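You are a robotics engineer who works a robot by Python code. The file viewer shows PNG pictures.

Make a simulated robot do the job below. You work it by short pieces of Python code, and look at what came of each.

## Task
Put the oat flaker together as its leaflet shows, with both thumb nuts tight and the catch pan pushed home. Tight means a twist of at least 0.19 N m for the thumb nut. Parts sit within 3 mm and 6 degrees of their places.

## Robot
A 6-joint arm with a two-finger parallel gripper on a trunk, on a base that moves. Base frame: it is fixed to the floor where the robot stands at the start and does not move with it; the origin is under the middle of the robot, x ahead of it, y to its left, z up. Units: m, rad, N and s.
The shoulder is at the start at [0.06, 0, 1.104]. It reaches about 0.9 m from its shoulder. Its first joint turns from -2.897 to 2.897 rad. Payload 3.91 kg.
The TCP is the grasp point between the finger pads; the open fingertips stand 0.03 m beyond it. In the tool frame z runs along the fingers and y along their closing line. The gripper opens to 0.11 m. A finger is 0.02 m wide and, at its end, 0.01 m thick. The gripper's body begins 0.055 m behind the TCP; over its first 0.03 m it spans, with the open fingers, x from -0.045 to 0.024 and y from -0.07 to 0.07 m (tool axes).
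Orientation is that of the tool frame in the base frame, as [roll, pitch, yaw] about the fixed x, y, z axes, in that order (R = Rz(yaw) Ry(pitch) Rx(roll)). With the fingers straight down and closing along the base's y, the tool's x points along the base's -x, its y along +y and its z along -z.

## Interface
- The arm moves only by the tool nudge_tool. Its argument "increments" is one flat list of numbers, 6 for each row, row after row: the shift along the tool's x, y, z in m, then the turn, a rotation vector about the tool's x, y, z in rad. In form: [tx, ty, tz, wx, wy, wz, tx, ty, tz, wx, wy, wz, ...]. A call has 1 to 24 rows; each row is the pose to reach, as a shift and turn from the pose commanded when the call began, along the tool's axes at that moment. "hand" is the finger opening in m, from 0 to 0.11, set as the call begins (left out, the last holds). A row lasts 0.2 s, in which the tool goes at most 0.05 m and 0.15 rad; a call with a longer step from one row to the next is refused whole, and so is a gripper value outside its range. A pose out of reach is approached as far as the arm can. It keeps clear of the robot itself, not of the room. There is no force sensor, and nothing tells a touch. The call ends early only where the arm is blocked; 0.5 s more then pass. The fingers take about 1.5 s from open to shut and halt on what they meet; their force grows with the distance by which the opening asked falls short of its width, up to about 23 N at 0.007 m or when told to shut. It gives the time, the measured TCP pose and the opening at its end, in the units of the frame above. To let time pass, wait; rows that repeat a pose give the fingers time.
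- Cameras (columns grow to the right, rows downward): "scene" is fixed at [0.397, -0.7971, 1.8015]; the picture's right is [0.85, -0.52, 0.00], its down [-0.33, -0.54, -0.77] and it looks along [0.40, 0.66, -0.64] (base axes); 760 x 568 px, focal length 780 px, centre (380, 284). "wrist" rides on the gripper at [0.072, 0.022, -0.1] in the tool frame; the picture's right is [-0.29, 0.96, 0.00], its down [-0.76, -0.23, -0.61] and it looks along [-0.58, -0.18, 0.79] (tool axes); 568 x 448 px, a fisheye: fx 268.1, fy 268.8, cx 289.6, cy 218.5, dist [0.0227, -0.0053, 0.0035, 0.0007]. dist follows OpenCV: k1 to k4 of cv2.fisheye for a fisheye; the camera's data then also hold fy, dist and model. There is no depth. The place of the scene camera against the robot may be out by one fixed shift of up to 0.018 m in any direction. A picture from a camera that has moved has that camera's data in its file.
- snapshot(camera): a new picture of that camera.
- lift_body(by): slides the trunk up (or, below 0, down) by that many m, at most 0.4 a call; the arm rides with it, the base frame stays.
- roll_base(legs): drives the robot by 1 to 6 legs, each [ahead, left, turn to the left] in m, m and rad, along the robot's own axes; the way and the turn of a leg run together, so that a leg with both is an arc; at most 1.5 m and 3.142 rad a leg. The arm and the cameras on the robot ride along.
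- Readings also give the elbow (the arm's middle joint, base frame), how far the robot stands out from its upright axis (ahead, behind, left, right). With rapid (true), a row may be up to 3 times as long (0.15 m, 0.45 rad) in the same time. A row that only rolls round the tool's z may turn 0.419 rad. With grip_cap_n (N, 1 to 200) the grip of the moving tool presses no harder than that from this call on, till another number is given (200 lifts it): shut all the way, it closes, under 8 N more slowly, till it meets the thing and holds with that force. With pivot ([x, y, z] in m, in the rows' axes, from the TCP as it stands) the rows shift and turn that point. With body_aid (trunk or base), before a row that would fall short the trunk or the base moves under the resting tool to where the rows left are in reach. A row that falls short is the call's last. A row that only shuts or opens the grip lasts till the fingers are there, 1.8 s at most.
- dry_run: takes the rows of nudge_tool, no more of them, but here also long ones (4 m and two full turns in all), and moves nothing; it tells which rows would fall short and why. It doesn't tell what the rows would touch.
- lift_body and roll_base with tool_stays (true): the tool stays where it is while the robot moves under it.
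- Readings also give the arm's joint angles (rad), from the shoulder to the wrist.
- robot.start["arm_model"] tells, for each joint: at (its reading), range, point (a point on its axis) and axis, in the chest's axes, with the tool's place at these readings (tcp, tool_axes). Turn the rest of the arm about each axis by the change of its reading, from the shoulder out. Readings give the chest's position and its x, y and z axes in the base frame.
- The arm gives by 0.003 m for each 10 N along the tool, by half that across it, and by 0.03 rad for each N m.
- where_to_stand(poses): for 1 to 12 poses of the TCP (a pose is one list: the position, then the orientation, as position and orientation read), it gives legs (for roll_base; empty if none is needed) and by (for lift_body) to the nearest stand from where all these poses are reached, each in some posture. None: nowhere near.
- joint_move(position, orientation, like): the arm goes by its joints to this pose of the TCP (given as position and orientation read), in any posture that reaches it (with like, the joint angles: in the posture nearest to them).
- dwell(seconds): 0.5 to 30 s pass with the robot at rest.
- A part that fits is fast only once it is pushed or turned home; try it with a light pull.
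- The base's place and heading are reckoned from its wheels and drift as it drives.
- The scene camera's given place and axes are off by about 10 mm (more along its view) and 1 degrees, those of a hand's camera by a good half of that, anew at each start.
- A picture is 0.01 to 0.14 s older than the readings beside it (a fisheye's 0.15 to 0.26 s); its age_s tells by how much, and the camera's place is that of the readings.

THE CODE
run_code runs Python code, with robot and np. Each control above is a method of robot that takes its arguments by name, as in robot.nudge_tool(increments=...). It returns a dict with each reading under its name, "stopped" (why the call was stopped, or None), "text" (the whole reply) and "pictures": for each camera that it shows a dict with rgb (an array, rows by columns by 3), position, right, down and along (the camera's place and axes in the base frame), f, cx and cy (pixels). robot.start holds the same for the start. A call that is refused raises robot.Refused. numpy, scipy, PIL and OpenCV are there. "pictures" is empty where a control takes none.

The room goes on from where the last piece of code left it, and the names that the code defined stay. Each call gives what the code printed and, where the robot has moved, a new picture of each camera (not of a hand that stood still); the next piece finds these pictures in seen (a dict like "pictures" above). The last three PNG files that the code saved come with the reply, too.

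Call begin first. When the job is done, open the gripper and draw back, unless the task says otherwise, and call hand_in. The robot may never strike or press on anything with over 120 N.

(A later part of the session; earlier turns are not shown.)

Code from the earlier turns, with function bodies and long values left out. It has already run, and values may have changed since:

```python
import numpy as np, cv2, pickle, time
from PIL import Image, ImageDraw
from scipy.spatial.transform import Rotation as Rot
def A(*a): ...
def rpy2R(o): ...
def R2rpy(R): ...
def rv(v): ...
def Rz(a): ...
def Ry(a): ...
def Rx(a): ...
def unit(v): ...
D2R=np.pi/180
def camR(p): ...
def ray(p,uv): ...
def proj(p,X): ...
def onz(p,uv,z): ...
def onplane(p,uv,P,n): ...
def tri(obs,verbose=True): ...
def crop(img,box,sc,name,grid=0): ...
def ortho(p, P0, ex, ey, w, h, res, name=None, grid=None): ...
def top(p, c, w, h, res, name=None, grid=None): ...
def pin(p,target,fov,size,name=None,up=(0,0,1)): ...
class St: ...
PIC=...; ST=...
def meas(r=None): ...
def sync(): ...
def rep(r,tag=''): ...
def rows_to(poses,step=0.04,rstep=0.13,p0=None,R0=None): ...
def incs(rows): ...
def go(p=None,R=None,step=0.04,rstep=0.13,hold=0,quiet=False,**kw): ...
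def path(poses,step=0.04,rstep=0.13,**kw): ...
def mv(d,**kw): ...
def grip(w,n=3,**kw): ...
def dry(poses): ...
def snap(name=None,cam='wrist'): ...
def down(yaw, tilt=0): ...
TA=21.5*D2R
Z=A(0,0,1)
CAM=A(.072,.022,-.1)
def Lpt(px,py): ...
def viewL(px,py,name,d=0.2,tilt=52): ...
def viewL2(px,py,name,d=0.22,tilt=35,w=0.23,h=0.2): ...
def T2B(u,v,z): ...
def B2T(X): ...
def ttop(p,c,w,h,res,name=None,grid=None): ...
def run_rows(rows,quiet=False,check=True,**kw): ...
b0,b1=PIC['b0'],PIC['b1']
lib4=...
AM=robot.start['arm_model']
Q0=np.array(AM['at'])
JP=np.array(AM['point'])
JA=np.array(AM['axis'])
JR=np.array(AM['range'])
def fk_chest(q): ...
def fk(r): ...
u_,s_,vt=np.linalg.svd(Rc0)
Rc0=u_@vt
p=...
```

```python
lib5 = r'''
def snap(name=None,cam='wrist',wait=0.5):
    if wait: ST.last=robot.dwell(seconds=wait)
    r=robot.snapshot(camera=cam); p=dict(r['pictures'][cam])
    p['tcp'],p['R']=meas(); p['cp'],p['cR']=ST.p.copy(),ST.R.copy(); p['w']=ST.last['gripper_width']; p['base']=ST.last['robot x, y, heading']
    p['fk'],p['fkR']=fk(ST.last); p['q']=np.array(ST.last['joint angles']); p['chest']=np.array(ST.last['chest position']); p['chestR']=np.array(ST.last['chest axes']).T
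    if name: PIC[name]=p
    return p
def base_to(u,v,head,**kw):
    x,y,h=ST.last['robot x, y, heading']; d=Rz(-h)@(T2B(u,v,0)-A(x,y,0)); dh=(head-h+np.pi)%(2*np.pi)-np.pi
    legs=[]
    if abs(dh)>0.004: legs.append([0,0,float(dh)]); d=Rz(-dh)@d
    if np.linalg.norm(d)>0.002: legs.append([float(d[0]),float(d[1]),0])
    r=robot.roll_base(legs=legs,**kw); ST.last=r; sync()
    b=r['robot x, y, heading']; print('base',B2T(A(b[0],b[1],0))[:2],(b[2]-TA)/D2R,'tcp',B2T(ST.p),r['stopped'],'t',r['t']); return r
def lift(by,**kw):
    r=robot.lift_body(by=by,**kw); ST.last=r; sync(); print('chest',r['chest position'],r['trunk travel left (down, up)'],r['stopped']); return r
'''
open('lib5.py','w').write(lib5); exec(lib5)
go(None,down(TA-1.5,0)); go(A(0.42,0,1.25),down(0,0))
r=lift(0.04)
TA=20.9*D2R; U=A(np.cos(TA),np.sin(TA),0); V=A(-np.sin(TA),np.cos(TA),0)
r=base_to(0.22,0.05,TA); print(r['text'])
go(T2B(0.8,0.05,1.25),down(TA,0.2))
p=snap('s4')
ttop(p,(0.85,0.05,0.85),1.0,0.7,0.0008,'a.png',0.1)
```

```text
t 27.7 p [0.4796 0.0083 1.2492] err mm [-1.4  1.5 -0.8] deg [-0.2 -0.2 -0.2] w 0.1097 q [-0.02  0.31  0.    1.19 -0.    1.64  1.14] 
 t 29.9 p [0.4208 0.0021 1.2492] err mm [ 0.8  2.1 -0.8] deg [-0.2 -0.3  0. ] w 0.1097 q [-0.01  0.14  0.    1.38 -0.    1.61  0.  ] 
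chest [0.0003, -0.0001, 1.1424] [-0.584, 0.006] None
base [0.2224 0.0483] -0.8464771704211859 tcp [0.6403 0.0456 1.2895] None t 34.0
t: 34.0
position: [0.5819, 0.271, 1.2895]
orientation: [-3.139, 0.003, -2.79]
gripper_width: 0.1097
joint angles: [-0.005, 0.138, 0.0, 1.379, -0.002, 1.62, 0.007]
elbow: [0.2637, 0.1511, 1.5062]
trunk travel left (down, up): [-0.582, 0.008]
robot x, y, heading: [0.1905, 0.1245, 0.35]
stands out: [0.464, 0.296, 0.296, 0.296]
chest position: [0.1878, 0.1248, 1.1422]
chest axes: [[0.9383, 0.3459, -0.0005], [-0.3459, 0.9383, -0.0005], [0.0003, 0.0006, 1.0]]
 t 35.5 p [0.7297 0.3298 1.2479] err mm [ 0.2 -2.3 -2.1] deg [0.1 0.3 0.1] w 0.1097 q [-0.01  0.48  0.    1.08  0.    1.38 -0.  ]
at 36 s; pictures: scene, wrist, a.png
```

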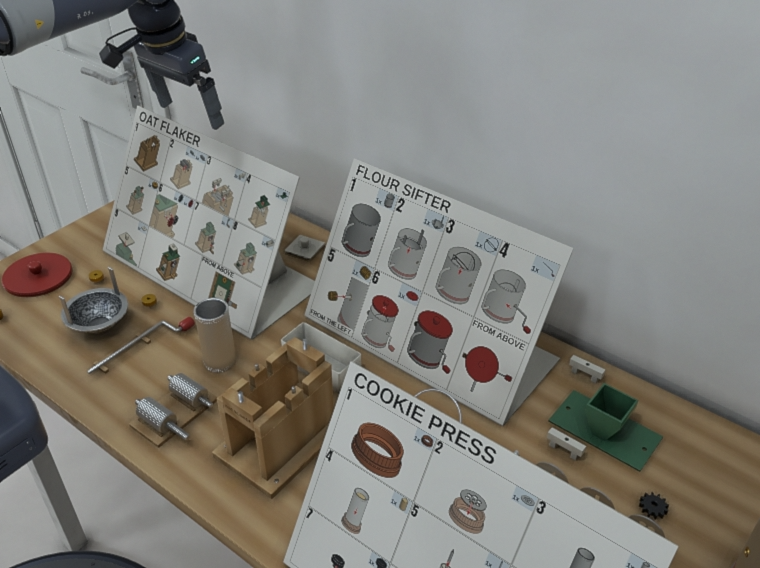

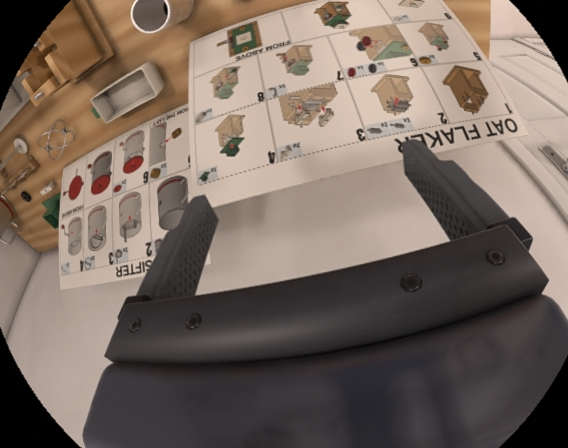

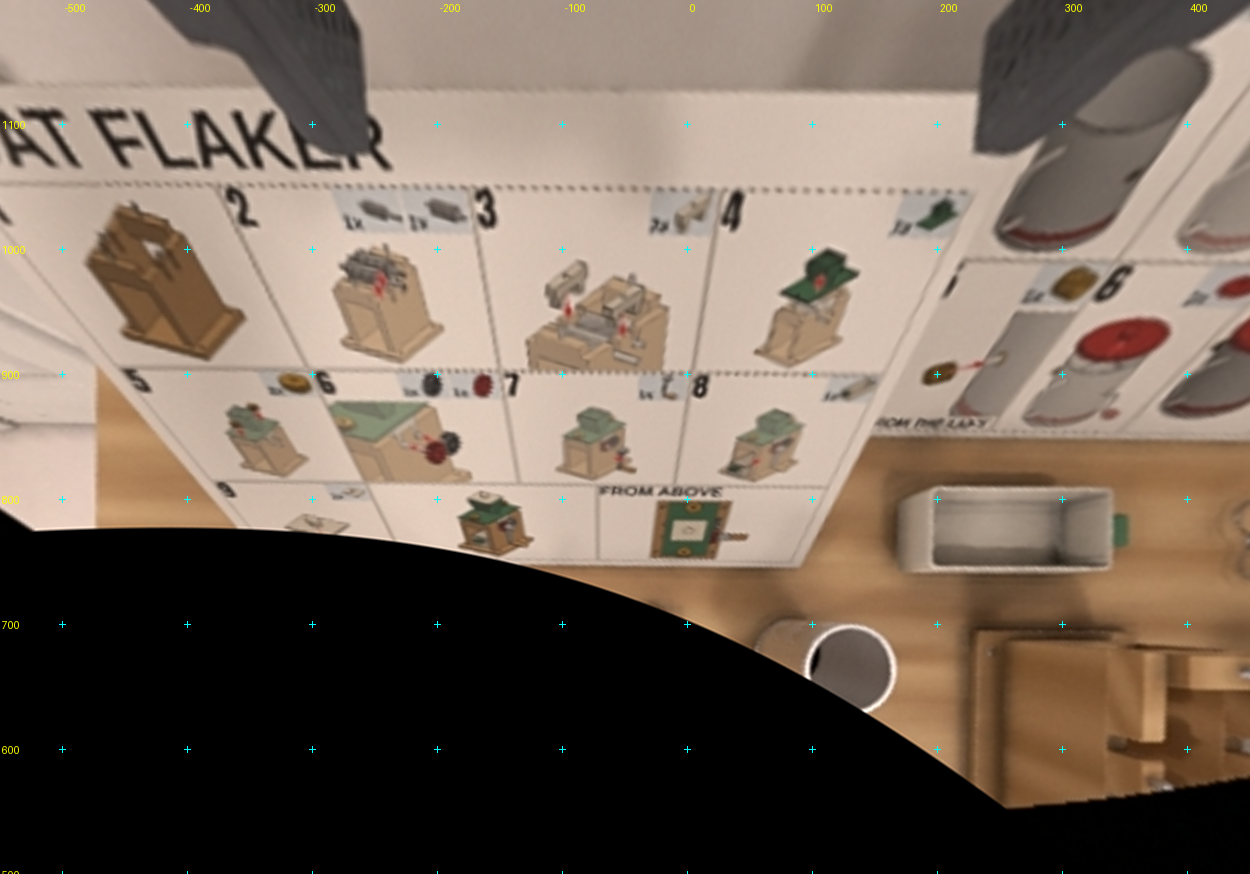

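```python
Rf=down(TA,0.3)@Rz(2.9)
go(None,down(TA,0.3)@Rz(1.45)); go(None,Rf)
go(T2B(0.91,0.05,1.22),Rf)
p=snap('s5')
ttop(p,(0.9,0.05,0.85),1.0,0.5,0.0008,'a.png',0.1)
```

```text
t 38.8 p [0.7291 0.3317 1.2497] err mm [-0.4 -0.4 -0.3] deg [ 0.2 -0.1 -0.2] w 0.1097 q [-0.01  0.42  0.    1.18  0.    1.24  1.46] 
 t 40.3 p [0.7291 0.3322 1.2493] err mm [-0.4  0.1 -0.7] deg [0.2 0.1 0.1] w 0.1097 q [-0.01  0.42  0.    1.18  0.    1.24  2.9 ] 
 t 41.4 p [0.8333 0.3708 1.2188] err mm [ 1.  -0.5 -1.2] deg [0.  0.2 0. ] w 0.1097 q [-0.01  0.77  0.    0.74  0.    1.34  2.9 ]
at 42 s; pictures: scene, wrist, a.png
```

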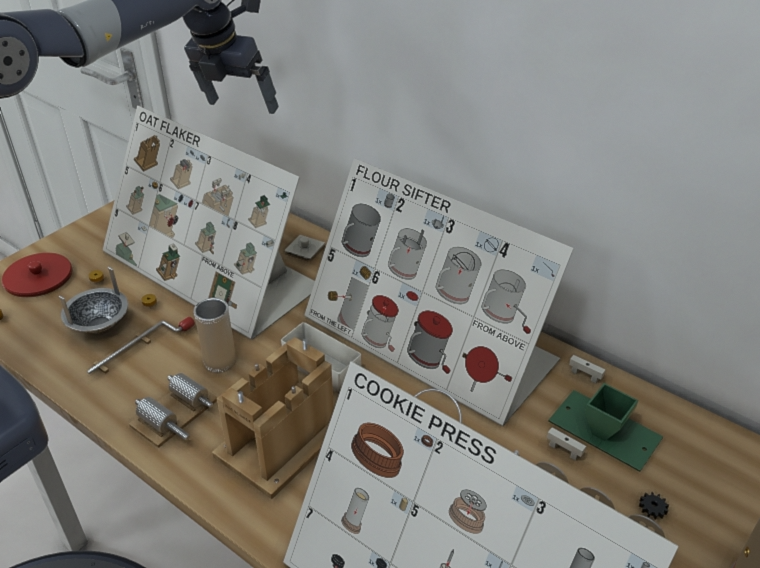

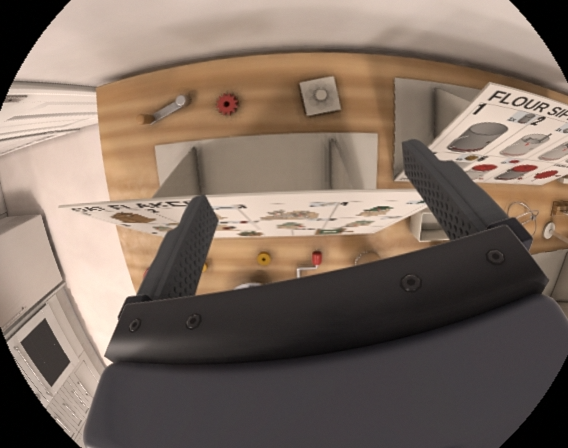

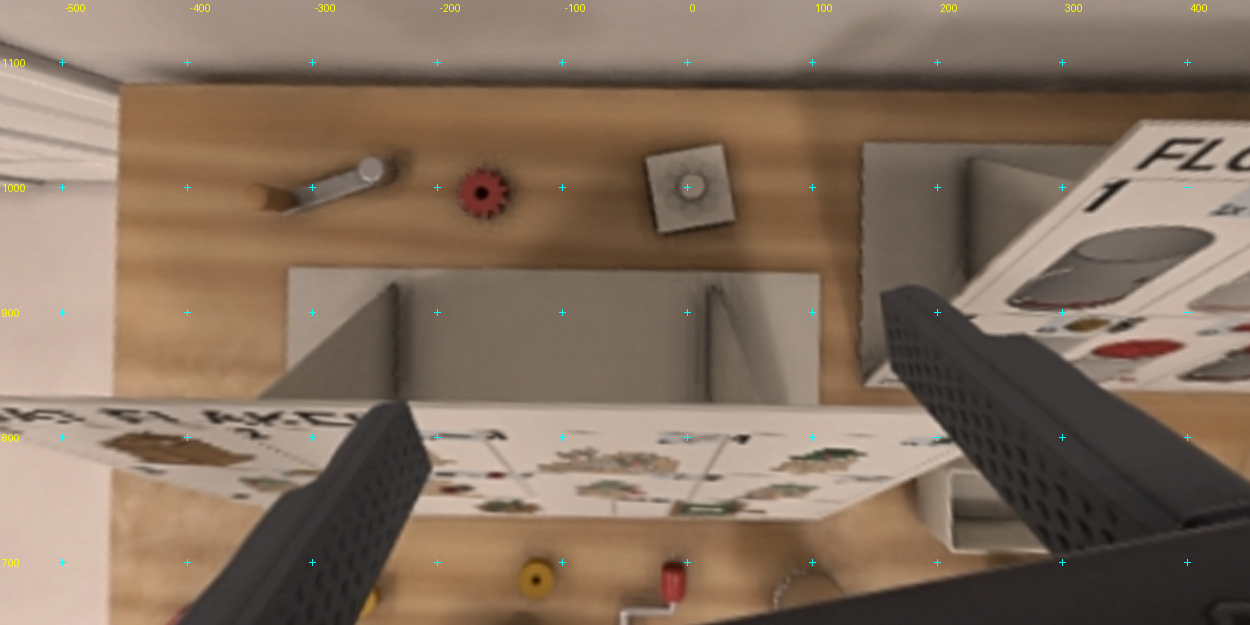

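```python
go(T2B(0.7,0.05,1.27),Rf)
r=base_to(0.22,-0.6,TA)
go(T2B(0.87,-0.68,1.22),Rf)
p=snap('s6')
ttop(p,(0.85,-0.7,0.85),0.8,0.55,0.0006,'a.png',0.05)
```

```text
 t 43.5 p [0.6352 0.2955 1.2662] err mm [-0.9 -0.9 -3.8] deg [ 0.1 -0.   0.1] w 0.1097 q [-0.02  0.15  0.    1.46  0.    1.23  2.9 ] 
base [ 0.2161 -0.5952] 0.07025530178813207 tcp [ 0.6978 -0.5848  1.2674] None t 47.4
 t 49.8 p [ 1.0573 -0.3266  1.221 ] err mm [ 2.  -1.7  1. ] deg [ 0.1  0.1 -0.2] w 0.1097 q [0.17 0.67 0.   0.9  0.05 1.28 2.73]
at 50 s; pictures: scene, wrist, a.png
```

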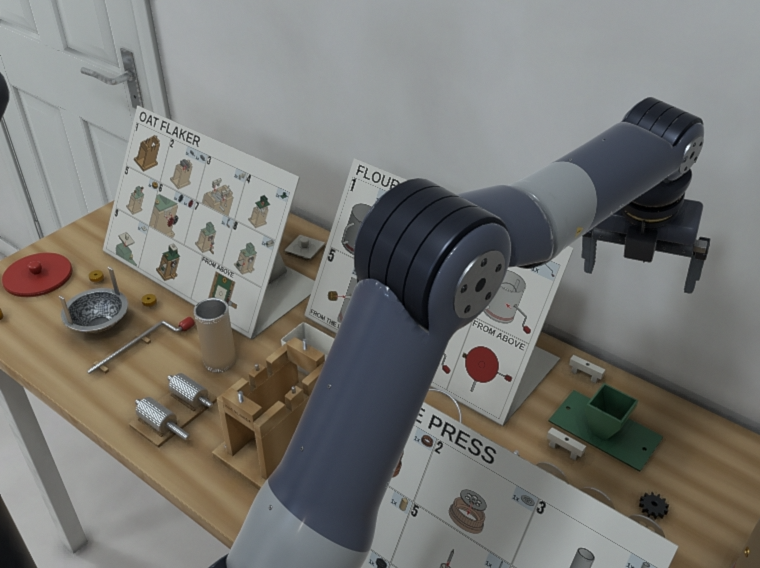

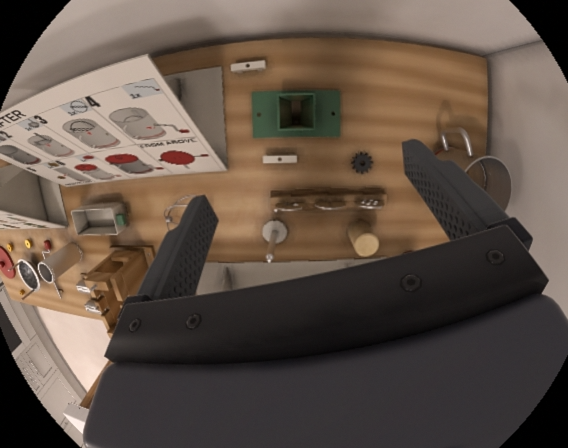

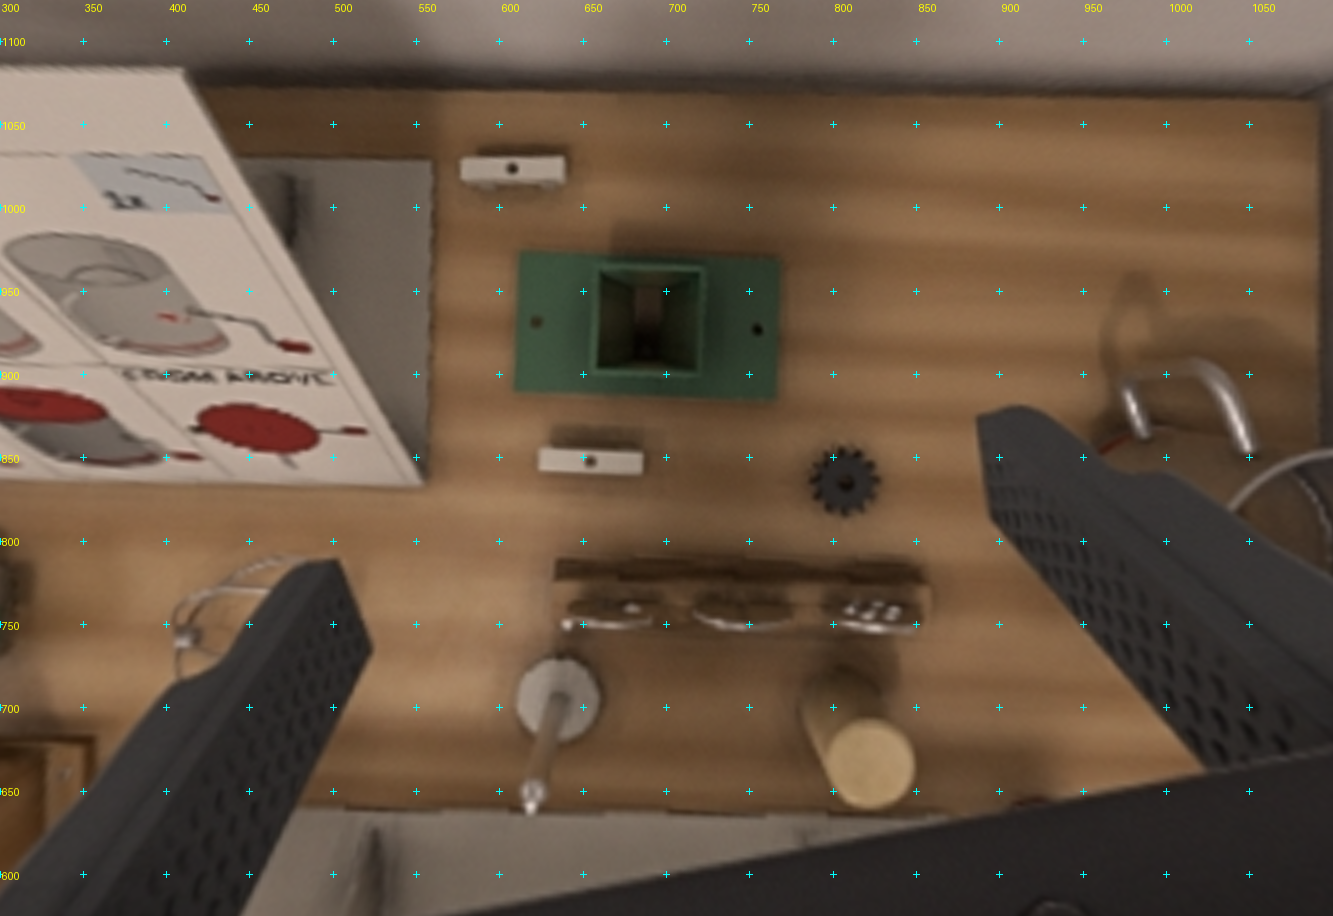

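```python
S=snap('sc1','scene')
r=ST.last; q=np.array(r['joint angles']); p_,R_,pts,fr=fk_chest(q); C=np.array(r['chest axes']).T; c=np.array(r['chest position'])
P=pts@C.T+c
im=Image.fromarray(S['rgb']).resize((1520,1136),Image.BICUBIC); d=ImageDraw.Draw(im)
def circ(X,rad,col):
    uv=proj(S,X)*2; rr=rad/np.linalg.norm(X-S['position'])*S['f']*2/ (unit(X-S['position'])@S['along'])
    d.ellipse([uv[0]-rr,uv[1]-rr,uv[0]+rr,uv[1]+rr],outline=col)
for a,b,rad in [(1,3,0.05),(4,5,0.04)]:
    for t in np.linspace(0,1,5): circ(P[a]+(P[b]-P[a])*t,rad,(255,255,0))
circ(P[3],0.065,(255,0,0)); circ(P[5],0.05,(255,0,0)); circ(P[6],0.04,(0,255,0)); circ(ST.p,0.005,(0,255,0))
im.save('a.png')
print(P)
```

```text
[[ 0.4723 -0.4543  0.9753]
 [ 0.4724 -0.4542  1.141 ]
 [ 0.5387 -0.4408  1.2267]
 [ 0.6703 -0.4141  1.4453]
 [ 0.7758 -0.3927  1.4157]
 [ 0.9997 -0.3474  1.4166]
 [ 1.019  -0.3399  1.3497]]
at 51 s; pictures: scene, wrist, a.png
```

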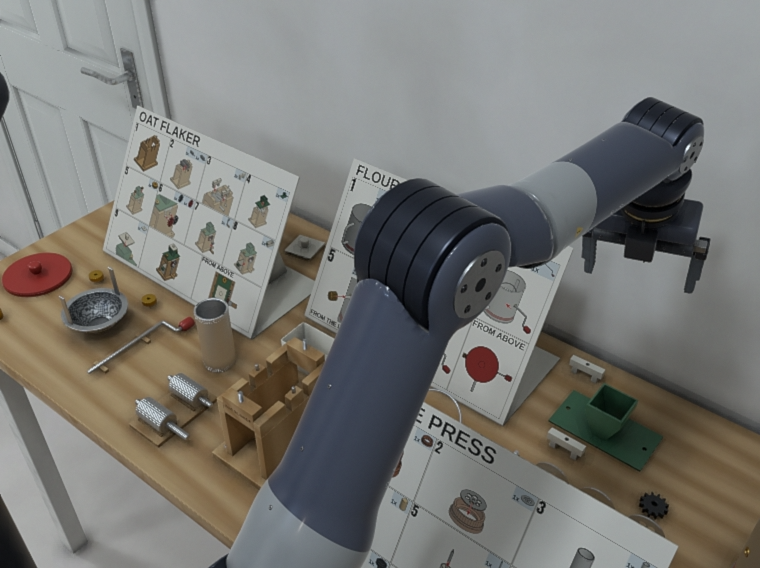

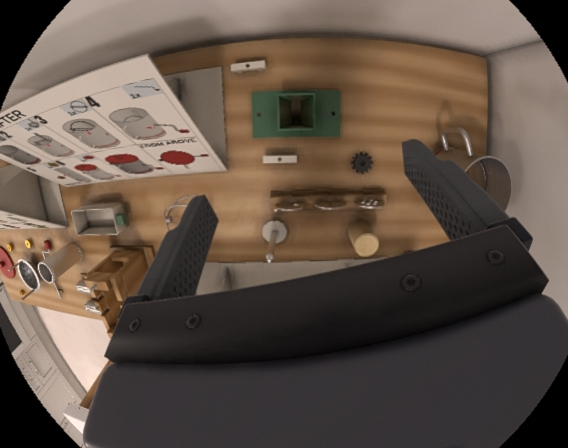

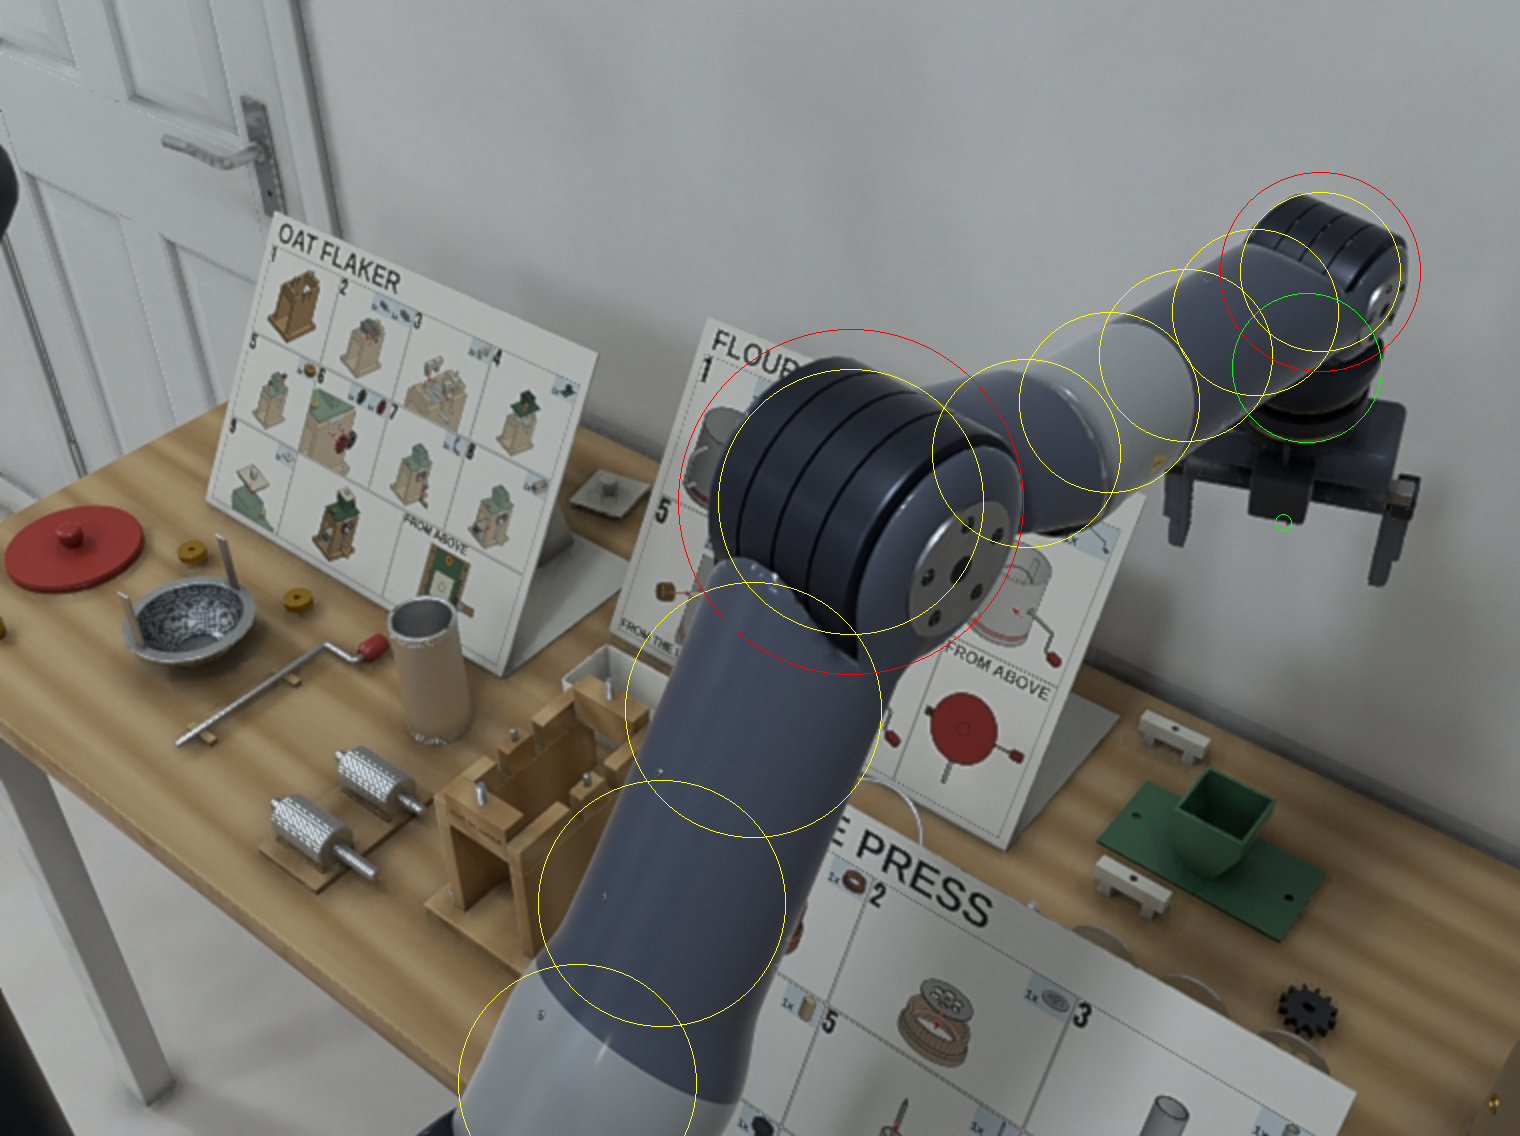

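```python
go(T2B(0.66,-0.6,1.27),Rf)
go(None,down(TA,0.15)@Rz(1.45)); go(None,down(TA,0))
r=base_to(0.17,-0.12,TA)
lib6 = r'''
from scipy.optimize import least_squares
IDX=[0,1,3,4,5,6]
def ik_chest(p,R,q0):
    q=np.array(q0,float).copy()
    for it in range(60):
        pp,RR,pts,fr=fk_chest(q)
        e=np.r_[p-pp,0.3*Rot.from_matrix(R@RR.T).as_rotvec()]
        if np.linalg.norm(e)<1e-5: break
        J=np.array([np.r_[np.cross(fr[i]@JA[i],pp-pts[i]),0.3*fr[i]@JA[i]] for i in IDX]).T
        dq=J.T@np.linalg.solve(J@J.T+1e-5*np.eye(6),e); m=np.abs(dq).max()
        if m>0.3: dq*=0.3/m
        q[IDX]+=dq; q=np.clip(q,JR[:,0],JR[:,1])
    return q,np.linalg.norm(e)
def chest_now(): return np.array(ST.last['chest position']),np.array(ST.last['chest axes']).T
# obstacles in table axes (u,v,z): name -> (centre, axes, half sizes)
def boxT(u0,u1,v0,v1,z0,z1): return (A((u0+u1)/2,(v0+v1)/2,(z0+z1)/2),np.eye(3),A(abs(u1-u0)/2,abs(v1-v0)/2,abs(z1-z0)/2))
def boardT(ub,v0,v1,L=0.31,lean=26.5*D2R):
    R=Ry(lean); return (A(ub,(v0+v1)/2,0.85)+R@A(0.003,0,L/2),R,A(0.004,abs(v1-v0)/2,L/2))
def sdf_box(X,b):
    d=np.abs((X-b[0])@b[1])-b[2]
    return np.linalg.norm(np.maximum(d,0),axis=-1)+np.minimum(d.max(-1),0)
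def hand_spheres(w):
    L=[]
    for s in (-1,1):
        for z in (0.024,0.012,0.0):
            for x in (-0.005,0.005): L.append((x,s*(w/2+0.006),z,0.007))
        for z in (-0.012,-0.025,-0.04): L.append((0,s*(w/2+0.011),z,0.013))
    nf=len(L)
    for y in np.arange(-0.06,0.061,0.02):
        for z in (-0.068,-0.09,-0.11):
            for x in (-0.018,0.012): L.append((x,y,z,0.015))
    for y in (-0.008,0.008):
        for z in (-0.066,-0.09): L.append((-0.034,y,z,0.014))
    L+=[(0,0,-0.13,0.04),(0,0,-0.165,0.04),(0.078,0.024,-0.108,0.025),(0.05,0.015,-0.13,0.015),(0.085,0.025,-0.135,0.012)]
    return np.array(L),nf
def arm_spheres(q,c,C,w):
    p,R,pts,fr=fk_chest(q); L=[];N=[]
    for t in np.linspace(0,1,13): L.append(np.r_[pts[1]+(pts[3]-pts[1])*t,0.066-0.012*t]);N.append('upper')
    L.append(np.r_[pts[3],0.063]);N.append('elbow')
    e=pts[4]+(pts[4]-pts[5])*0.35
    for t in np.linspace(0,1,14): L.append(np.r_[e+(pts[5]-e)*t,0.046-0.005*t]);N.append('fore')
    L.append(np.r_[pts[5],0.048]);N.append('wrist')
    H,nf=hand_spheres(w)
    for i,h in enumerate(H): L.append(np.r_[p+R@h[:3],h[3]]);N.append('finger' if i<nf else ('cam' if i>=len(H)-3 else 'hand'))
    L=np.array(L); L[:,:3]=L[:,:3]@C.T+c
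    return L,N
def clear(q,c,C,w,skip=(),held=None):
    L,N=arm_spheres(q,c,C,w)
    if held is not None:
        p,R,_,_=fk_chest(q); H=np.array(held,float).copy(); H[:,:3]=(H[:,:3]@R.T+p)@C.T+c; L=np.r_[L,H]; N=N+['held']*len(H)
    X=toT(L[:,:3]); out={}
    for n,b in OBS.items():
        if n in skip: continue
        d=sdf_box(X,b)-L[:,3]; i=d.argmin(); out[n]=(d[i],N[i])
    return out
def toT(X): return np.array(X)@np.array([U,V,Z]).T-ST.off
def sim(rows,w=None,q0=None,chest=None,skip=(),held=None,show=0.03):
    c,C=chest or chest_now(); q=np.array(ST.last['joint angles'] if q0 is None else q0); w=ST.last['gripper_width'] if w is None else w
    best={}; me=0; dqm=0
    for k,(p,R) in enumerate(rows):
        q1,e=ik_chest(C.T@(p-c),C.T@R,q); me=max(me,e)
        if k: dqm=max(dqm,np.abs(q1-q).max())
        q=q1
        for n,(d,part) in clear(q,c,C,w,skip,held).items():
            if n not in best or d<best[n][0]: best[n]=(d,part,k)
    if show: print('ik err %.4f max dq %.2f'%(me,dqm),'q',np.round(q,2),{n:(round(d*1000),pt,k) for n,(d,pt,k) in sorted(best.items(),key=lambda x:x[1][0]) if d<show})
    return q,me,min(v[0] for v in best.values())
'''
open('lib6.py','w').write(lib6); exec(lib6)
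ST.off=np.zeros(3)
OBS=dict(table=boxT(0.44,1.08,-1.09,0.47,0.81,0.85),wall=boxT(1.085,1.3,-2,2,0,2.5),rwall=boxT(-2,2,-1.3,-1.1,0,2.5),
 oat=boardT(0.745,-0.1,0.33),sif=boardT(0.845,-0.555,-0.135),cook=boardT(0.452,-0.865,-0.435),
 frame=boxT(0.525,0.70,-0.35,-0.24,0.85,1.03),barrel=boxT(0.645,0.705,-0.11,-0.05,0.85,0.98),sieve=boxT(0.54,0.67,0.09,0.22,0.85,0.94),
 pan=boxT(0.745,0.81,-0.33,-0.17,0.85,0.905),whisk=boxT(0.72,0.8,-0.52,-0.41,0.85,0.945),plunger=boxT(0.68,0.735,-0.665,-0.605,0.85,1.04),
 pusher=boxT(0.68,0.735,-0.83,-0.78,0.85,0.96),rack=boxT(0.745,0.795,-0.86,-0.63,0.85,0.925),mug=boxT(0.74,0.92,-1.05,-0.92,0.85,1.02))
for n,b in OBS.items(): pass
for n,uv in [('s6',None)]: pass
sim([(ST.p,ST.R)],show=0.3)
```

```text
t 53.1 p [ 0.8317 -0.3263  1.2669] err mm [ 1.1 -1.2 -3.1] deg [ 0.2 -0.1 -0.1] w 0.1097 q [0.03 0.05 0.   1.56 0.01 1.23 2.87] 
 t 55.9 p [ 0.8305 -0.3248  1.2692] err mm [-0.1  0.3 -0.8] deg [-0.1  0.   0.2] w 0.1097 q [0.02 0.13 0.   1.46 0.   1.41 1.42] 
 t 58.8 p [ 0.8314 -0.3263  1.2694] err mm [ 0.8 -1.2 -0.6] deg [0.2 0.  0.2] w 0.1097 q [ 0.02  0.21  0.    1.36  0.    1.57 -0.03] 
base [ 0.1739 -0.1173] -0.21622359577727981 tcp [ 0.6152 -0.1281  1.269 ] None t 61.9
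ik err 0.0000 max dq 0.00 q [ 0.03  0.21  0.    1.36  0.    1.57 -0.03] {'frame': (214, 'finger', 0), 'barrel': (259, 'finger', 0), 'cook': (266, 'finger', 0), 'oat': (280, 'finger', 0), 'table': (291, 'upper', 0)}
at 62 s; pictures: scene, wrist
```

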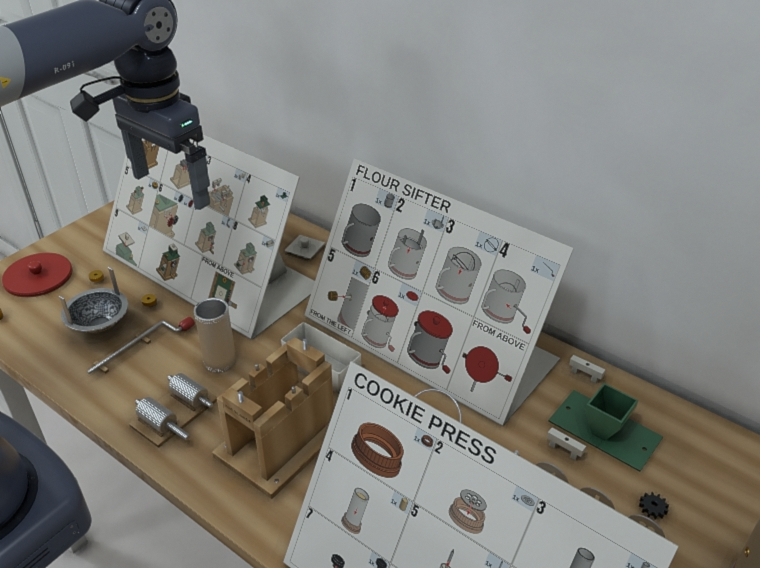

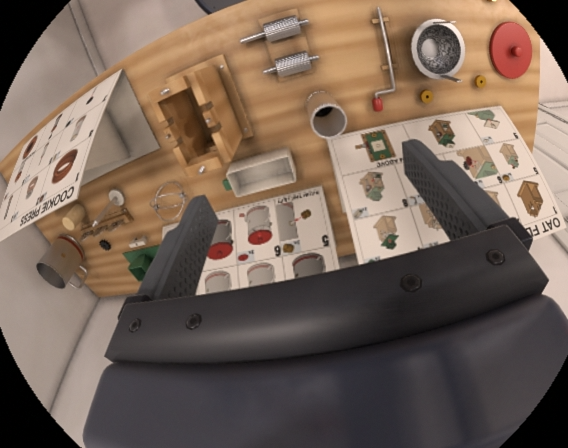

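```python
rng=np.random.default_rng(1)
def lookpose(T,d,dirn,roll,off=(0,18)):
    # camera at T-d*dirn; target lies off[1] deg from tool z toward -x, off[0] toward y
    dirn=unit(dirn); a,b=np.array(off)*D2R
    t=unit([-np.tan(b),np.tan(a),1])
    R0=down(TA,0); R0=Rot.align_vectors([dirn],[R0@t])[0].as_matrix()@R0
    R=rv(dirn*roll)@R0
    return T-d*dirn-R@CAM,R
plan=[];cur=(ST.p,ST.R);qc=np.array(ST.last['joint angles'])
rolls=[0,0.3,0.7,1.1,1.5,1.9,2.3,2.5,1.6,0.8,0,-0.4,-0.9,-1.4,-1.9,-2.4,-1.6,-0.8,0,0]
for rl in rolls:
    for k in range(200):
        T=T2B(0.81,rng.uniform(0.0,0.12),0.98)
        az=rng.uniform(-0.5,0.7); el=rng.uniform(0.45,1.3)
        dirn=np.cos(el)*(np.cos(az)*U+np.sin(az)*V)-np.sin(el)*Z
        ps=lookpose(T,rng.uniform(0.2,0.34),dirn,rl,(rng.uniform(-25,10),rng.uniform(10,28)))
        rows=rows_to([ps],p0=cur[0],R0=cur[1])
        q,e,cl=sim(rows,q0=qc,show=0)
        if e<1e-4 and cl>0.04 and abs(q[5])>0.35 and abs(q[4])<1.2 and q[3]>0.3: break
    else: print('none',rl); continue
    plan.append(ps); cur=ps; qc=q; print(rl,k,B2T(ps[0]),np.round(q,2),round(cl,3))
```

```text
0 0 [ 0.6893 -0.0441  1.1267] [ 0.17  0.46  0.    1.74  1.09  0.97 -1.22] 0.092
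0.3 1 [ 0.7379 -0.0027  1.1072] [ 0.05  0.58  0.    1.64  1.17  0.84 -0.95] 0.064
0.7 0 [0.7646 0.018  1.0876] [-0.15  0.68  0.    1.3   0.35  0.97  0.58] 0.043
1.1 1 [0.7068 0.0744 1.1364] [-0.35  0.44  0.    1.55  0.14  0.71  1.28] 0.057
1.5 1 [0.7454 0.0557 1.1163] [-0.24  0.51  0.    1.55  0.42  0.58  1.35] 0.056
1.9 1 [0.696  0.0301 1.1578] [-0.28  0.36  0.    1.58  0.11  0.79  2.1 ] 0.07
2.3 16 [0.6483 0.0136 1.088 ] [-0.36  0.59  0.    2.29  0.12 -1.11  2.28] 0.096
2.5 0 [0.7282 0.04   1.062 ] [-0.28  0.65  0.    2.   -0.11 -0.68  2.8 ] 0.063
1.6 1 [ 0.6521 -0.0064  1.0093] [-0.14  0.67  0.    2.21 -0.37 -0.78  2.05] 0.045
0.8 161 [0.7176 0.1167 1.1786] [-0.54  0.4   0.    1.54 -0.4   0.6   1.4 ] 0.05
0 0 [0.7238 0.0168 1.0982] [-0.27  0.5   0.    1.56  0.01  0.69  0.2 ] 0.086
-0.4 1 [0.7511 0.0447 1.0488] [-0.43  0.66  0.    1.55 -0.68  0.57  0.6 ] 0.047
-0.9 0 [0.7116 0.1763 1.0681] [-0.85  0.97  0.    1.1  -0.95  1.41  0.53] 0.056
-1.4 1 [0.7528 0.1505 1.1308] [-0.58  1.01  0.    0.58 -0.29  1.78 -0.82] 0.047
-1.9 0 [0.6893 0.0535 1.115 ] [-0.64  0.48  0.    1.75 -1.16  0.78 -0.33] 0.054
-2.4 7 [0.7393 0.0732 1.1197] [-0.55  0.55  0.    1.56 -0.9   0.69 -1.18] 0.072
-1.6 2 [0.7293 0.0568 1.1581] [-0.37  0.38  0.    1.66 -0.17  0.42 -1.04] 0.075
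-0.8 0 [0.7783 0.0921 1.1082] [-0.58  0.85  0.    1.03 -0.68  1.3   0.16] 0.048
0 1 [0.7454 0.0376 1.0954] [-0.42  0.56  0.    1.54 -0.56  0.64  0.75] 0.054
0 0 [0.7041 0.0029 1.15  ] [-0.33  0.31  0.    1.74 -0.4   0.51  0.65] 0.107
at 62 s; pictures: none, as the robot has not moved
```

```python
def qs_along(rows,q):
    c,C=chest_now(); out=[]
    for p,R in rows:
        q,e=ik_chest(C.T@(p-c),C.T@R,q); out.append(q)
    return np.array(out)
plan=[];cur=(ST.p,ST.R);qc=np.array(ST.last['joint angles'])
for rl in rolls:
    for k in range(100):
        T=T2B(0.81,rng.uniform(0.0,0.12),0.98)
        az=rng.uniform(-0.5,0.7); el=rng.uniform(0.45,1.35)
        dirn=np.cos(el)*(np.cos(az)*U+np.sin(az)*V)-np.sin(el)*Z
        ps=lookpose(T,rng.uniform(0.2,0.34),dirn,rl,(rng.uniform(-25,10),rng.uniform(10,28)))
        rows=rows_to([ps],p0=cur[0],R0=cur[1])
        q,e,cl=sim(rows,q0=qc,show=0)
        if e<1e-4 and cl>0.045 and abs(q[4])<1.2 and q[3]>0.3 and abs(q[6])<2.85 and qs_along(rows,qc)[:,5].min()>0.4: break
    else: print('none',rl); continue
    plan.append(ps); cur=ps; qc=q
for i,ps in enumerate(plan):
    go(*ps,quiet=True); p=snap('c%d'%i,wait=0.7); rep(ST.last)
NC=len(plan)
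tiles=[cv2.resize(PIC['c%d'%i]['rgb'],(284,224),interpolation=cv2.INTER_AREA) for i in range(NC)]
while len(tiles)%5: tiles.append(tiles[0]*0)
Image.fromarray(np.vstack([np.hstack(tiles[i:i+5]) for i in range(0,len(tiles),5)])).save('a.png')
pickle.dump(PIC,open('pic.pkl','wb'))
```

```text
t 65.0 p [0.6785 0.2928 1.0929] err mm [-0.5 -0.4 -1.3] deg [-0.1 -0.   0.2] w 0.1097 q [-0.44  0.64  0.    1.38 -0.49  0.99  0.81] 
 t 67.3 p [0.6599 0.2954 1.1763] err mm [-2.2  0.5 -1.5] deg [-0.1 -0.1  0.2] w 0.1097 q [-0.22  0.44  0.    1.39  0.28  0.98  0.3 ] 
 t 69.5 p [0.7141 0.3205 1.1613] err mm [-0.4  0.   0.3] deg [-0.2  0.1  0. ] w 0.1097 q [-0.18  0.74  0.    0.96  0.31  1.37  0.79] 
 t 71.5 p [0.7004 0.3255 1.183 ] err mm [-0.9  1.2  1. ] deg [-0.  -0.1  0.1] w 0.1097 q [-0.2   0.58  0.    1.19  0.34  1.08  1.11] 
 t 73.4 p [0.6683 0.3212 1.1661] err mm [-0.8  1.2  0.1] deg [-0.1 -0.2  0.2] w 0.1097 q [-0.2   0.5   0.    1.38  0.47  0.93  1.4 ] 
 t 75.2 p [0.6976 0.2975 1.1665] err mm [-1.6  1.4  0.8] deg [-0.2  0.1 -0.1] w 0.1097 q [-0.11  0.43  0.    1.65  1.07  0.51  1.08] 
 t 77.4 p [0.6173 0.3416 1.1036] err mm [-2.1  0.3 -1. ] deg [-0.   0.1  0.1] w 0.1097 q [-0.43  0.47  0.    1.64  0.04  0.52  2.67] 
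 t 79.4 p [0.6239 0.2877 1.1388] err mm [-0.6 -0.9 -0.5] deg [-0.1 -0.1 -0.2] w 0.1097 q [-0.33  0.36  0.    1.65  0.07  0.67  2.77] 
 t 82.1 p [0.6943 0.2494 1.1149] err mm [-0.3  2.7 -1.6] deg [-0.1 -0.1  0.1] w 0.1097 q [-0.16  0.57  0.    1.36  0.12  1.03  1.71] 
 t 85.3 p [0.634  0.2923 1.0688] err mm [-0.7  0.4 -0.1] deg [ 0.  -0.1 -0.2] w 0.1097 q [-0.45  0.52  0.    1.67 -0.47  0.6   1.65] 
 t 88.8 p [0.7042 0.2879 1.1751] err mm [-2.1  1.   0.4] deg [ 0.1  0.1 -0.1] w 0.1097 q [-0.14  0.52  0.    1.29  0.36  1.01 -0.18] 
 t 91.3 p [0.6793 0.3091 1.0873] err mm [-1.   1.5  0.4] deg [-0.3  0.  -0.4] w 0.1097 q [-0.49  0.58  0.    1.62 -0.96  0.59  0.86] 
 t 94.2 p [0.6988 0.3689 1.1868] err mm [-0.4  3.4 -1.3] deg [-0.2 -0.1  0.1] w 0.1097 q [-0.41  0.94  0.    0.52 -0.12  1.8  -0.53] 
 t 96.9 p [0.634  0.3956 1.0396] err mm [-0.8  1.6 -1.8] deg [ 0.1  0.1 -0.1] w 0.1097 q [-0.79  0.93  0.    1.3  -1.12  1.16  0.12] 
 t 99.5 p [0.6537 0.3668 1.1837] err mm [-1.2  3.2  1.5] deg [ 0.1 -0.1  0.1] w 0.1097 q [-0.6   0.63  0.    1.13 -0.53  1.24 -1.12] 
 t 101.5 p [0.6675 0.4112 1.1576] err mm [-1.7  1.8 -0.2] deg [0.1 0.1 0.1] w 0.1097 q [-0.63  0.69  0.    1.15 -0.6   1.02 -1.49] 
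 t 104.1 p [0.6439 0.2994 1.1114] err mm [-1.5  0.2  0.9] deg [-0.2 -0.4  0.2] w 0.1097 q [-0.45  0.44  0.    1.69 -0.55  0.52 -0.75] 
 t 106.7 p [0.5598 0.3372 1.06  ] err mm [-3.   0.3 -0.6] deg [-0.  -0.3 -0.1] w 0.1097 q [-0.7   0.52  0.    1.74 -0.77  0.65  0.3 ] 
 t 110.2 p [0.7193 0.2732 1.1763] err mm [-1.2  0.7  0.2] deg [-0.2  0.   0.1] w 0.1097 q [-0.05  0.58  0.    1.23  0.5   1.13 -0.29] 
 t 111.8 p [0.683  0.2456 1.1619] err mm [-1.   0.6  0.8] deg [ 0.1 -0.3  0.1] w 0.1097 q [-0.13  0.46  0.    1.4   0.24  1.02 -0.06]
at 112 s; pictures: scene, wrist, a.png
```

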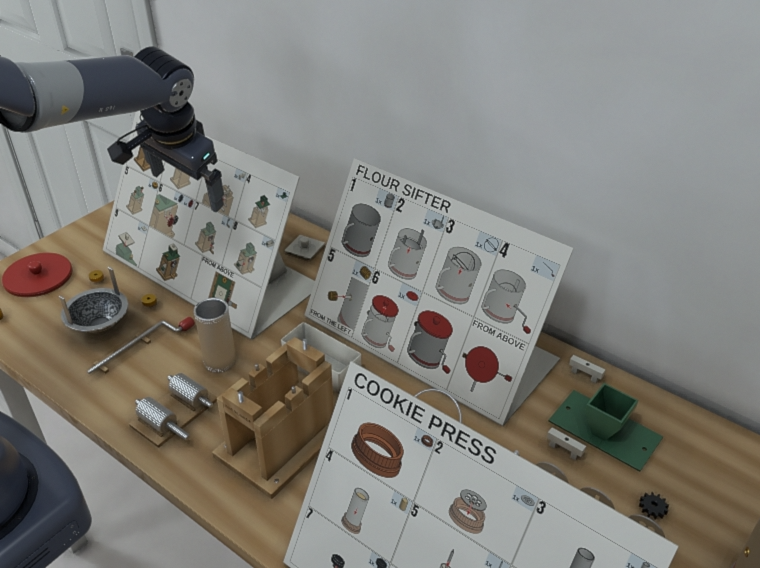

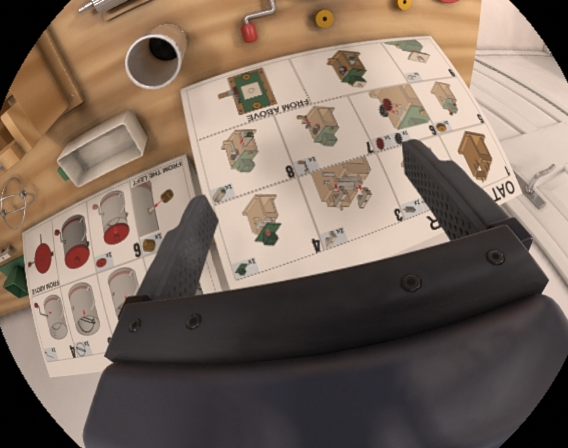

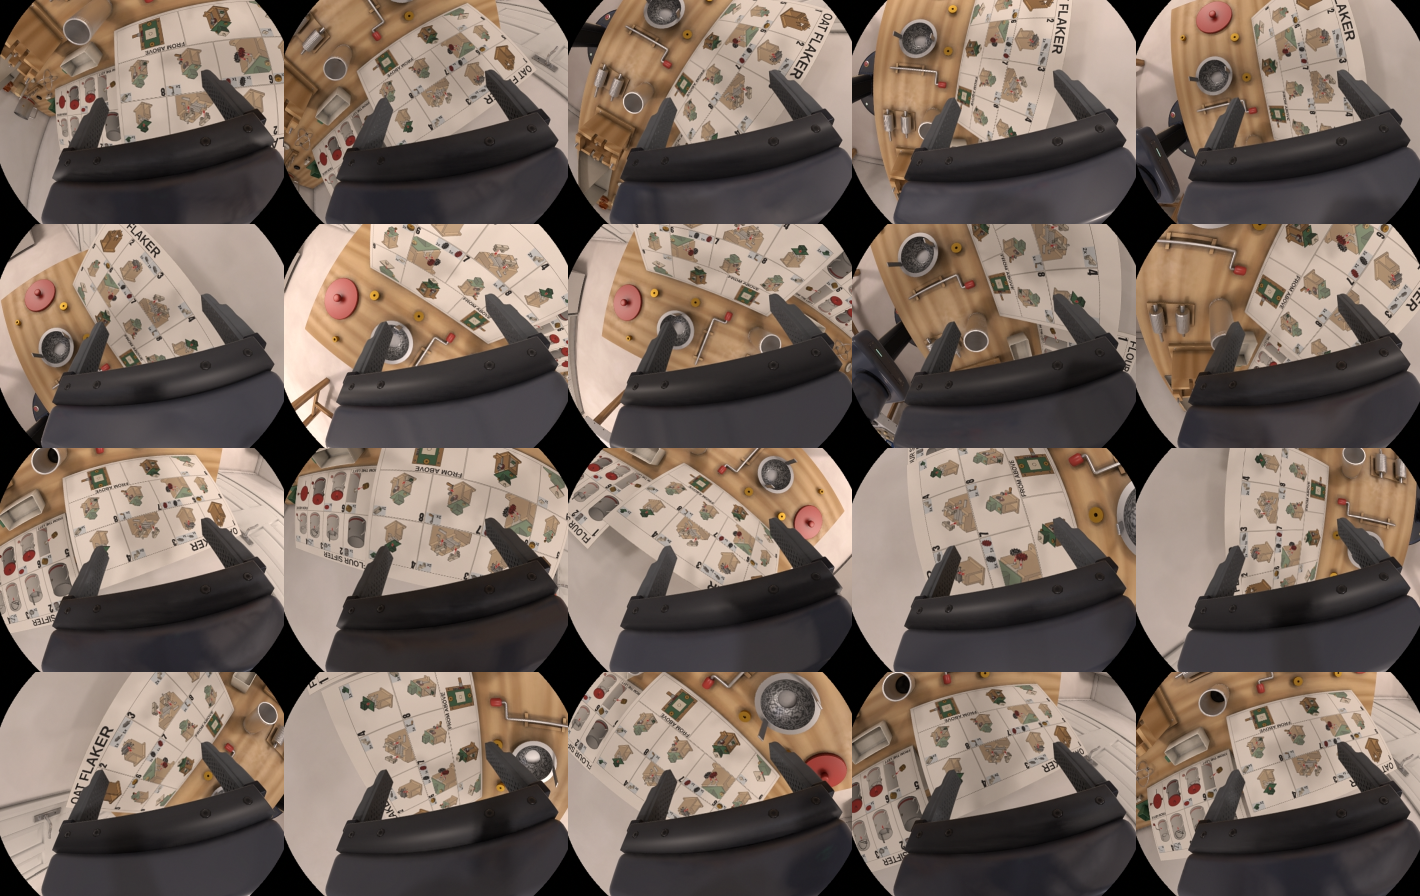

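```python
lib7 = r'''
GM=np.full((448,568),255,np.uint8)
cv2.fillPoly(GM,[np.array([(0,448),(70,420),(100,350),(120,295),(160,232),(192,190),(210,190),(222,218),(203,290),(440,235),(398,172),(398,138),(420,134),(465,162),(520,214),(536,232),(552,280),(568,310),(568,448)],np.int32)],0)
yy,xx=np.mgrid[:448,:568]; GM[np.hypot(xx-289.6,yy-218.5)>300]=0; GM[:2]=0; GM[:,:2]=0; GM[:,-2:]=0
def withpose(p,c,R):
    q=dict(p); q['position']=np.array(c); q['right'],q['down'],q['along']=R.T; return q
def rect(p,pl,res,mask=None):
    P0,ex,ey,w,h=pl; nx=int(w/res); ny=int(h/res)
    a=(np.arange(nx)-nx/2)*res; b=-(np.arange(ny)-ny/2)*res
    X=P0+a[None,:,None]*ex+b[:,None,None]*ey; uv=proj(p,X).astype(np.float32)
    g=cv2.cvtColor(p['rgb'],cv2.COLOR_RGB2GRAY).astype(np.float32)
    im=cv2.remap(np.log(g+20),uv[...,0],uv[...,1],cv2.INTER_CUBIC); m=cv2.remap(GM if mask is None else mask,uv[...,0],uv[...,1],cv2.INTER_NEAREST)
    return cv2.GaussianBlur(im,(0,0),1.0),m>0
def rpt(pl,res,x,y):
    P0,ex,ey,w,h=pl; return P0+(x-int(w/res)/2)*res*ex-(y-int(h/res)/2)*res*ey
def match(ref,im,m,x,y,hw,sr,thr=0.85):
    H,W=im.shape; x0,y0=max(0,x-hw-sr),max(0,y-hw-sr)
    t=ref[y-hw:y+hw+1,x-hw:x+hw+1]; s=im[y0:y+hw+sr+1,x0:x+hw+sr+1]
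    c=cv2.matchTemplate(s,t,cv2.TM_CCOEFF_NORMED); j,i=np.unravel_index(c.argmax(),c.shape)
    if c[j,i]<thr or j in(0,c.shape[0]-1) or i in(0,c.shape[1]-1): return None
    if not m[y0+j:y0+j+2*hw+1,x0+i:x0+i+2*hw+1].all(): return None
    g=A(c[j,i+1]-c[j,i-1],c[j+1,i]-c[j-1,i])/2
    hxy=(c[j+1,i+1]+c[j-1,i-1]-c[j+1,i-1]-c[j-1,i+1])/4
    Hs=np.array([[c[j,i+1]-2*c[j,i]+c[j,i-1],hxy],[hxy,c[j+1,i]-2*c[j,i]+c[j-1,i]]])
    ev=np.linalg.eigvalsh(Hs)
    if ev[1]>-0.002 or ev[0]/ev[1]>6: return None
    d=-np.linalg.solve(Hs,g)
    if np.abs(d).max()>1: return None
    return x0+i+hw+d[0],y0+j+hw+d[1],c[j,i]
'''
open('lib7.py','w').write(lib7); exec(lib7)
Ly=np.sin(26*D2R)*U+np.cos(26*D2R)*Z
PL=dict(oat=[T2B(0.745,0.115,0.85)+Ly*0.15,-V,Ly,0.48,0.36],sif=[T2B(0.845,-0.345,0.85)+Ly*0.15,-V,Ly,0.48,0.36])
CAL=[PIC['c%d'%i] for i in range(NC)]
cur=[dict(p) for p in CAL]
def gather(cur,PL,sr,refs=dict(oat=19,sif=10),res=0.0007,hw=15):
    obs=[];pts=[];pln=[]
    for n,pl in PL.items():
        ims=[rect(p,pl,res) for p in cur]; ref,rm=ims[refs[n]]
        mk=cv2.erode(rm.astype(np.uint8),np.ones((2*hw+3,2*hw+3),np.uint8)); mk[:62]=0; mk[-62:]=0; mk[:,:62]=0; mk[:,-62:]=0
        if n=='sif': mk[:,:90]=0
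        F=cv2.goodFeaturesToTrack(ref,70,0.03,22,mask=mk,blockSize=11)[:,0].astype(int)
        for x,y in F:
            o=[]
            for k,(im,m) in enumerate(ims):
                r=match(ref,im,m,x,y,hw,sr)
                if r: o.append((k,len(pts),*proj(cur[k],rpt(pl,res,r[0],r[1]))))
            if len(o)>=4: obs+=o; pts.append(rpt(pl,res,x,y)); pln.append(n)
    return np.array(obs),np.array(pts),np.array(pln)
obs,pts,pln=gather(cur,PL,22); print(obs.shape,pts.shape,np.bincount(obs[:,0].astype(int)))
from scipy.sparse import lil_matrix
def projc(c,K):
    r=np.hypot(c[:,0],c[:,1]); th=np.arctan2(r,c[:,2]); k=CAL[0]['dist']
    td=th*(1+k[0]*th**2+k[1]*th**4+k[2]*th**6+k[3]*th**8); s=td/r
    return np.stack([K[2]+K[0]*s*c[:,0],K[3]+K[1]*s*c[:,1]],-1)
K0=A(268.1,268.8,289.6,218.5)
def BA(obs,pts,cur,freeK=False):
    n=len(cur); ci=obs[:,0].astype(int); pi=obs[:,1].astype(int)
    C0=np.array([p['position'] for p in cur]); R0=np.array([Rot.from_matrix(camR(p)).as_matrix() for p in cur])
    Cg=np.array([p['position'] for p in CAL]); Rg=np.array([Rot.from_matrix(camR(p)).as_matrix() for p in CAL])
    def un(x): return x[:6],x[6:10],C0+x[10:10+6*n].reshape(n,6)[:,:3],R0@Rot.from_rotvec(x[10:10+6*n].reshape(n,6)[:,3:]).as_matrix(),pts+x[10+6*n:].reshape(-1,3)
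    def f(x):
        he,dK,C,R,P=un(x)
        e=(projc(np.einsum('nij,ni->nj',R[ci],P[pi]-C[ci]),K0+dK)-obs[:,2:])/0.2
        e=e/np.sqrt(np.sqrt(1+(e**2).sum(1,keepdims=True)/4))/np.sqrt(np.sqrt(1+(e**2).sum(1,keepdims=True)/25))
        ep=(C-Cg-Rg@he[:3])/0.001; er=Rot.from_matrix(np.transpose(Rg@rv(he[3:]),(0,2,1))@R).as_rotvec()/0.002
        return np.r_[e.ravel(),ep.ravel(),er.ravel(),dK/(2 if freeK else 1e-3)]
    x=np.zeros(10+6*n+pts.size)
    for it in range(8):
        f0=f(x); J=np.array([(f(x+1e-6*np.eye(1,len(x),i)[0])-f0)/1e-6 for i in range(len(x))]).T
        H=J.T@J; x=x-np.linalg.solve(H+1e-3*np.eye(len(x)),J.T@f0)
    he,dK,C,R,P=un(x); e=projc(np.einsum('nij,ni->nj',R[ci],P[pi]-C[ci]),K0+dK)-obs[:,2:]
    sd=np.sqrt(np.diag(np.linalg.inv(H)))[:10]
    print('med px',np.median(np.linalg.norm(e,axis=1)),'he',he[:3]*1000,he[3:]/D2R,'dK',dK,'sd',sd[:3]*1000,sd[3:6]/D2R,sd[6:])
    return he,dK,C,R,P,e
he,dK,C,R,P,e=BA(obs,pts,cur)
```

```text
(1231, 4) (107, 3) [ 64  75  57  51  50  36  37  51  41  48 102  83  92  42  41  35  56  75  97  98]
med px 26.98943197602604 he [-13.0895  60.8677  -7.5332] [6.2187 7.0305 2.123 ] dK [ 0. -0. -0.  0.] sd [1.307  2.3051 1.6261] [0.2382 0.3497 0.2546] [0.001 0.001 0.001 0.001]
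at 112 s; pictures: none, as the robot has not moved
```

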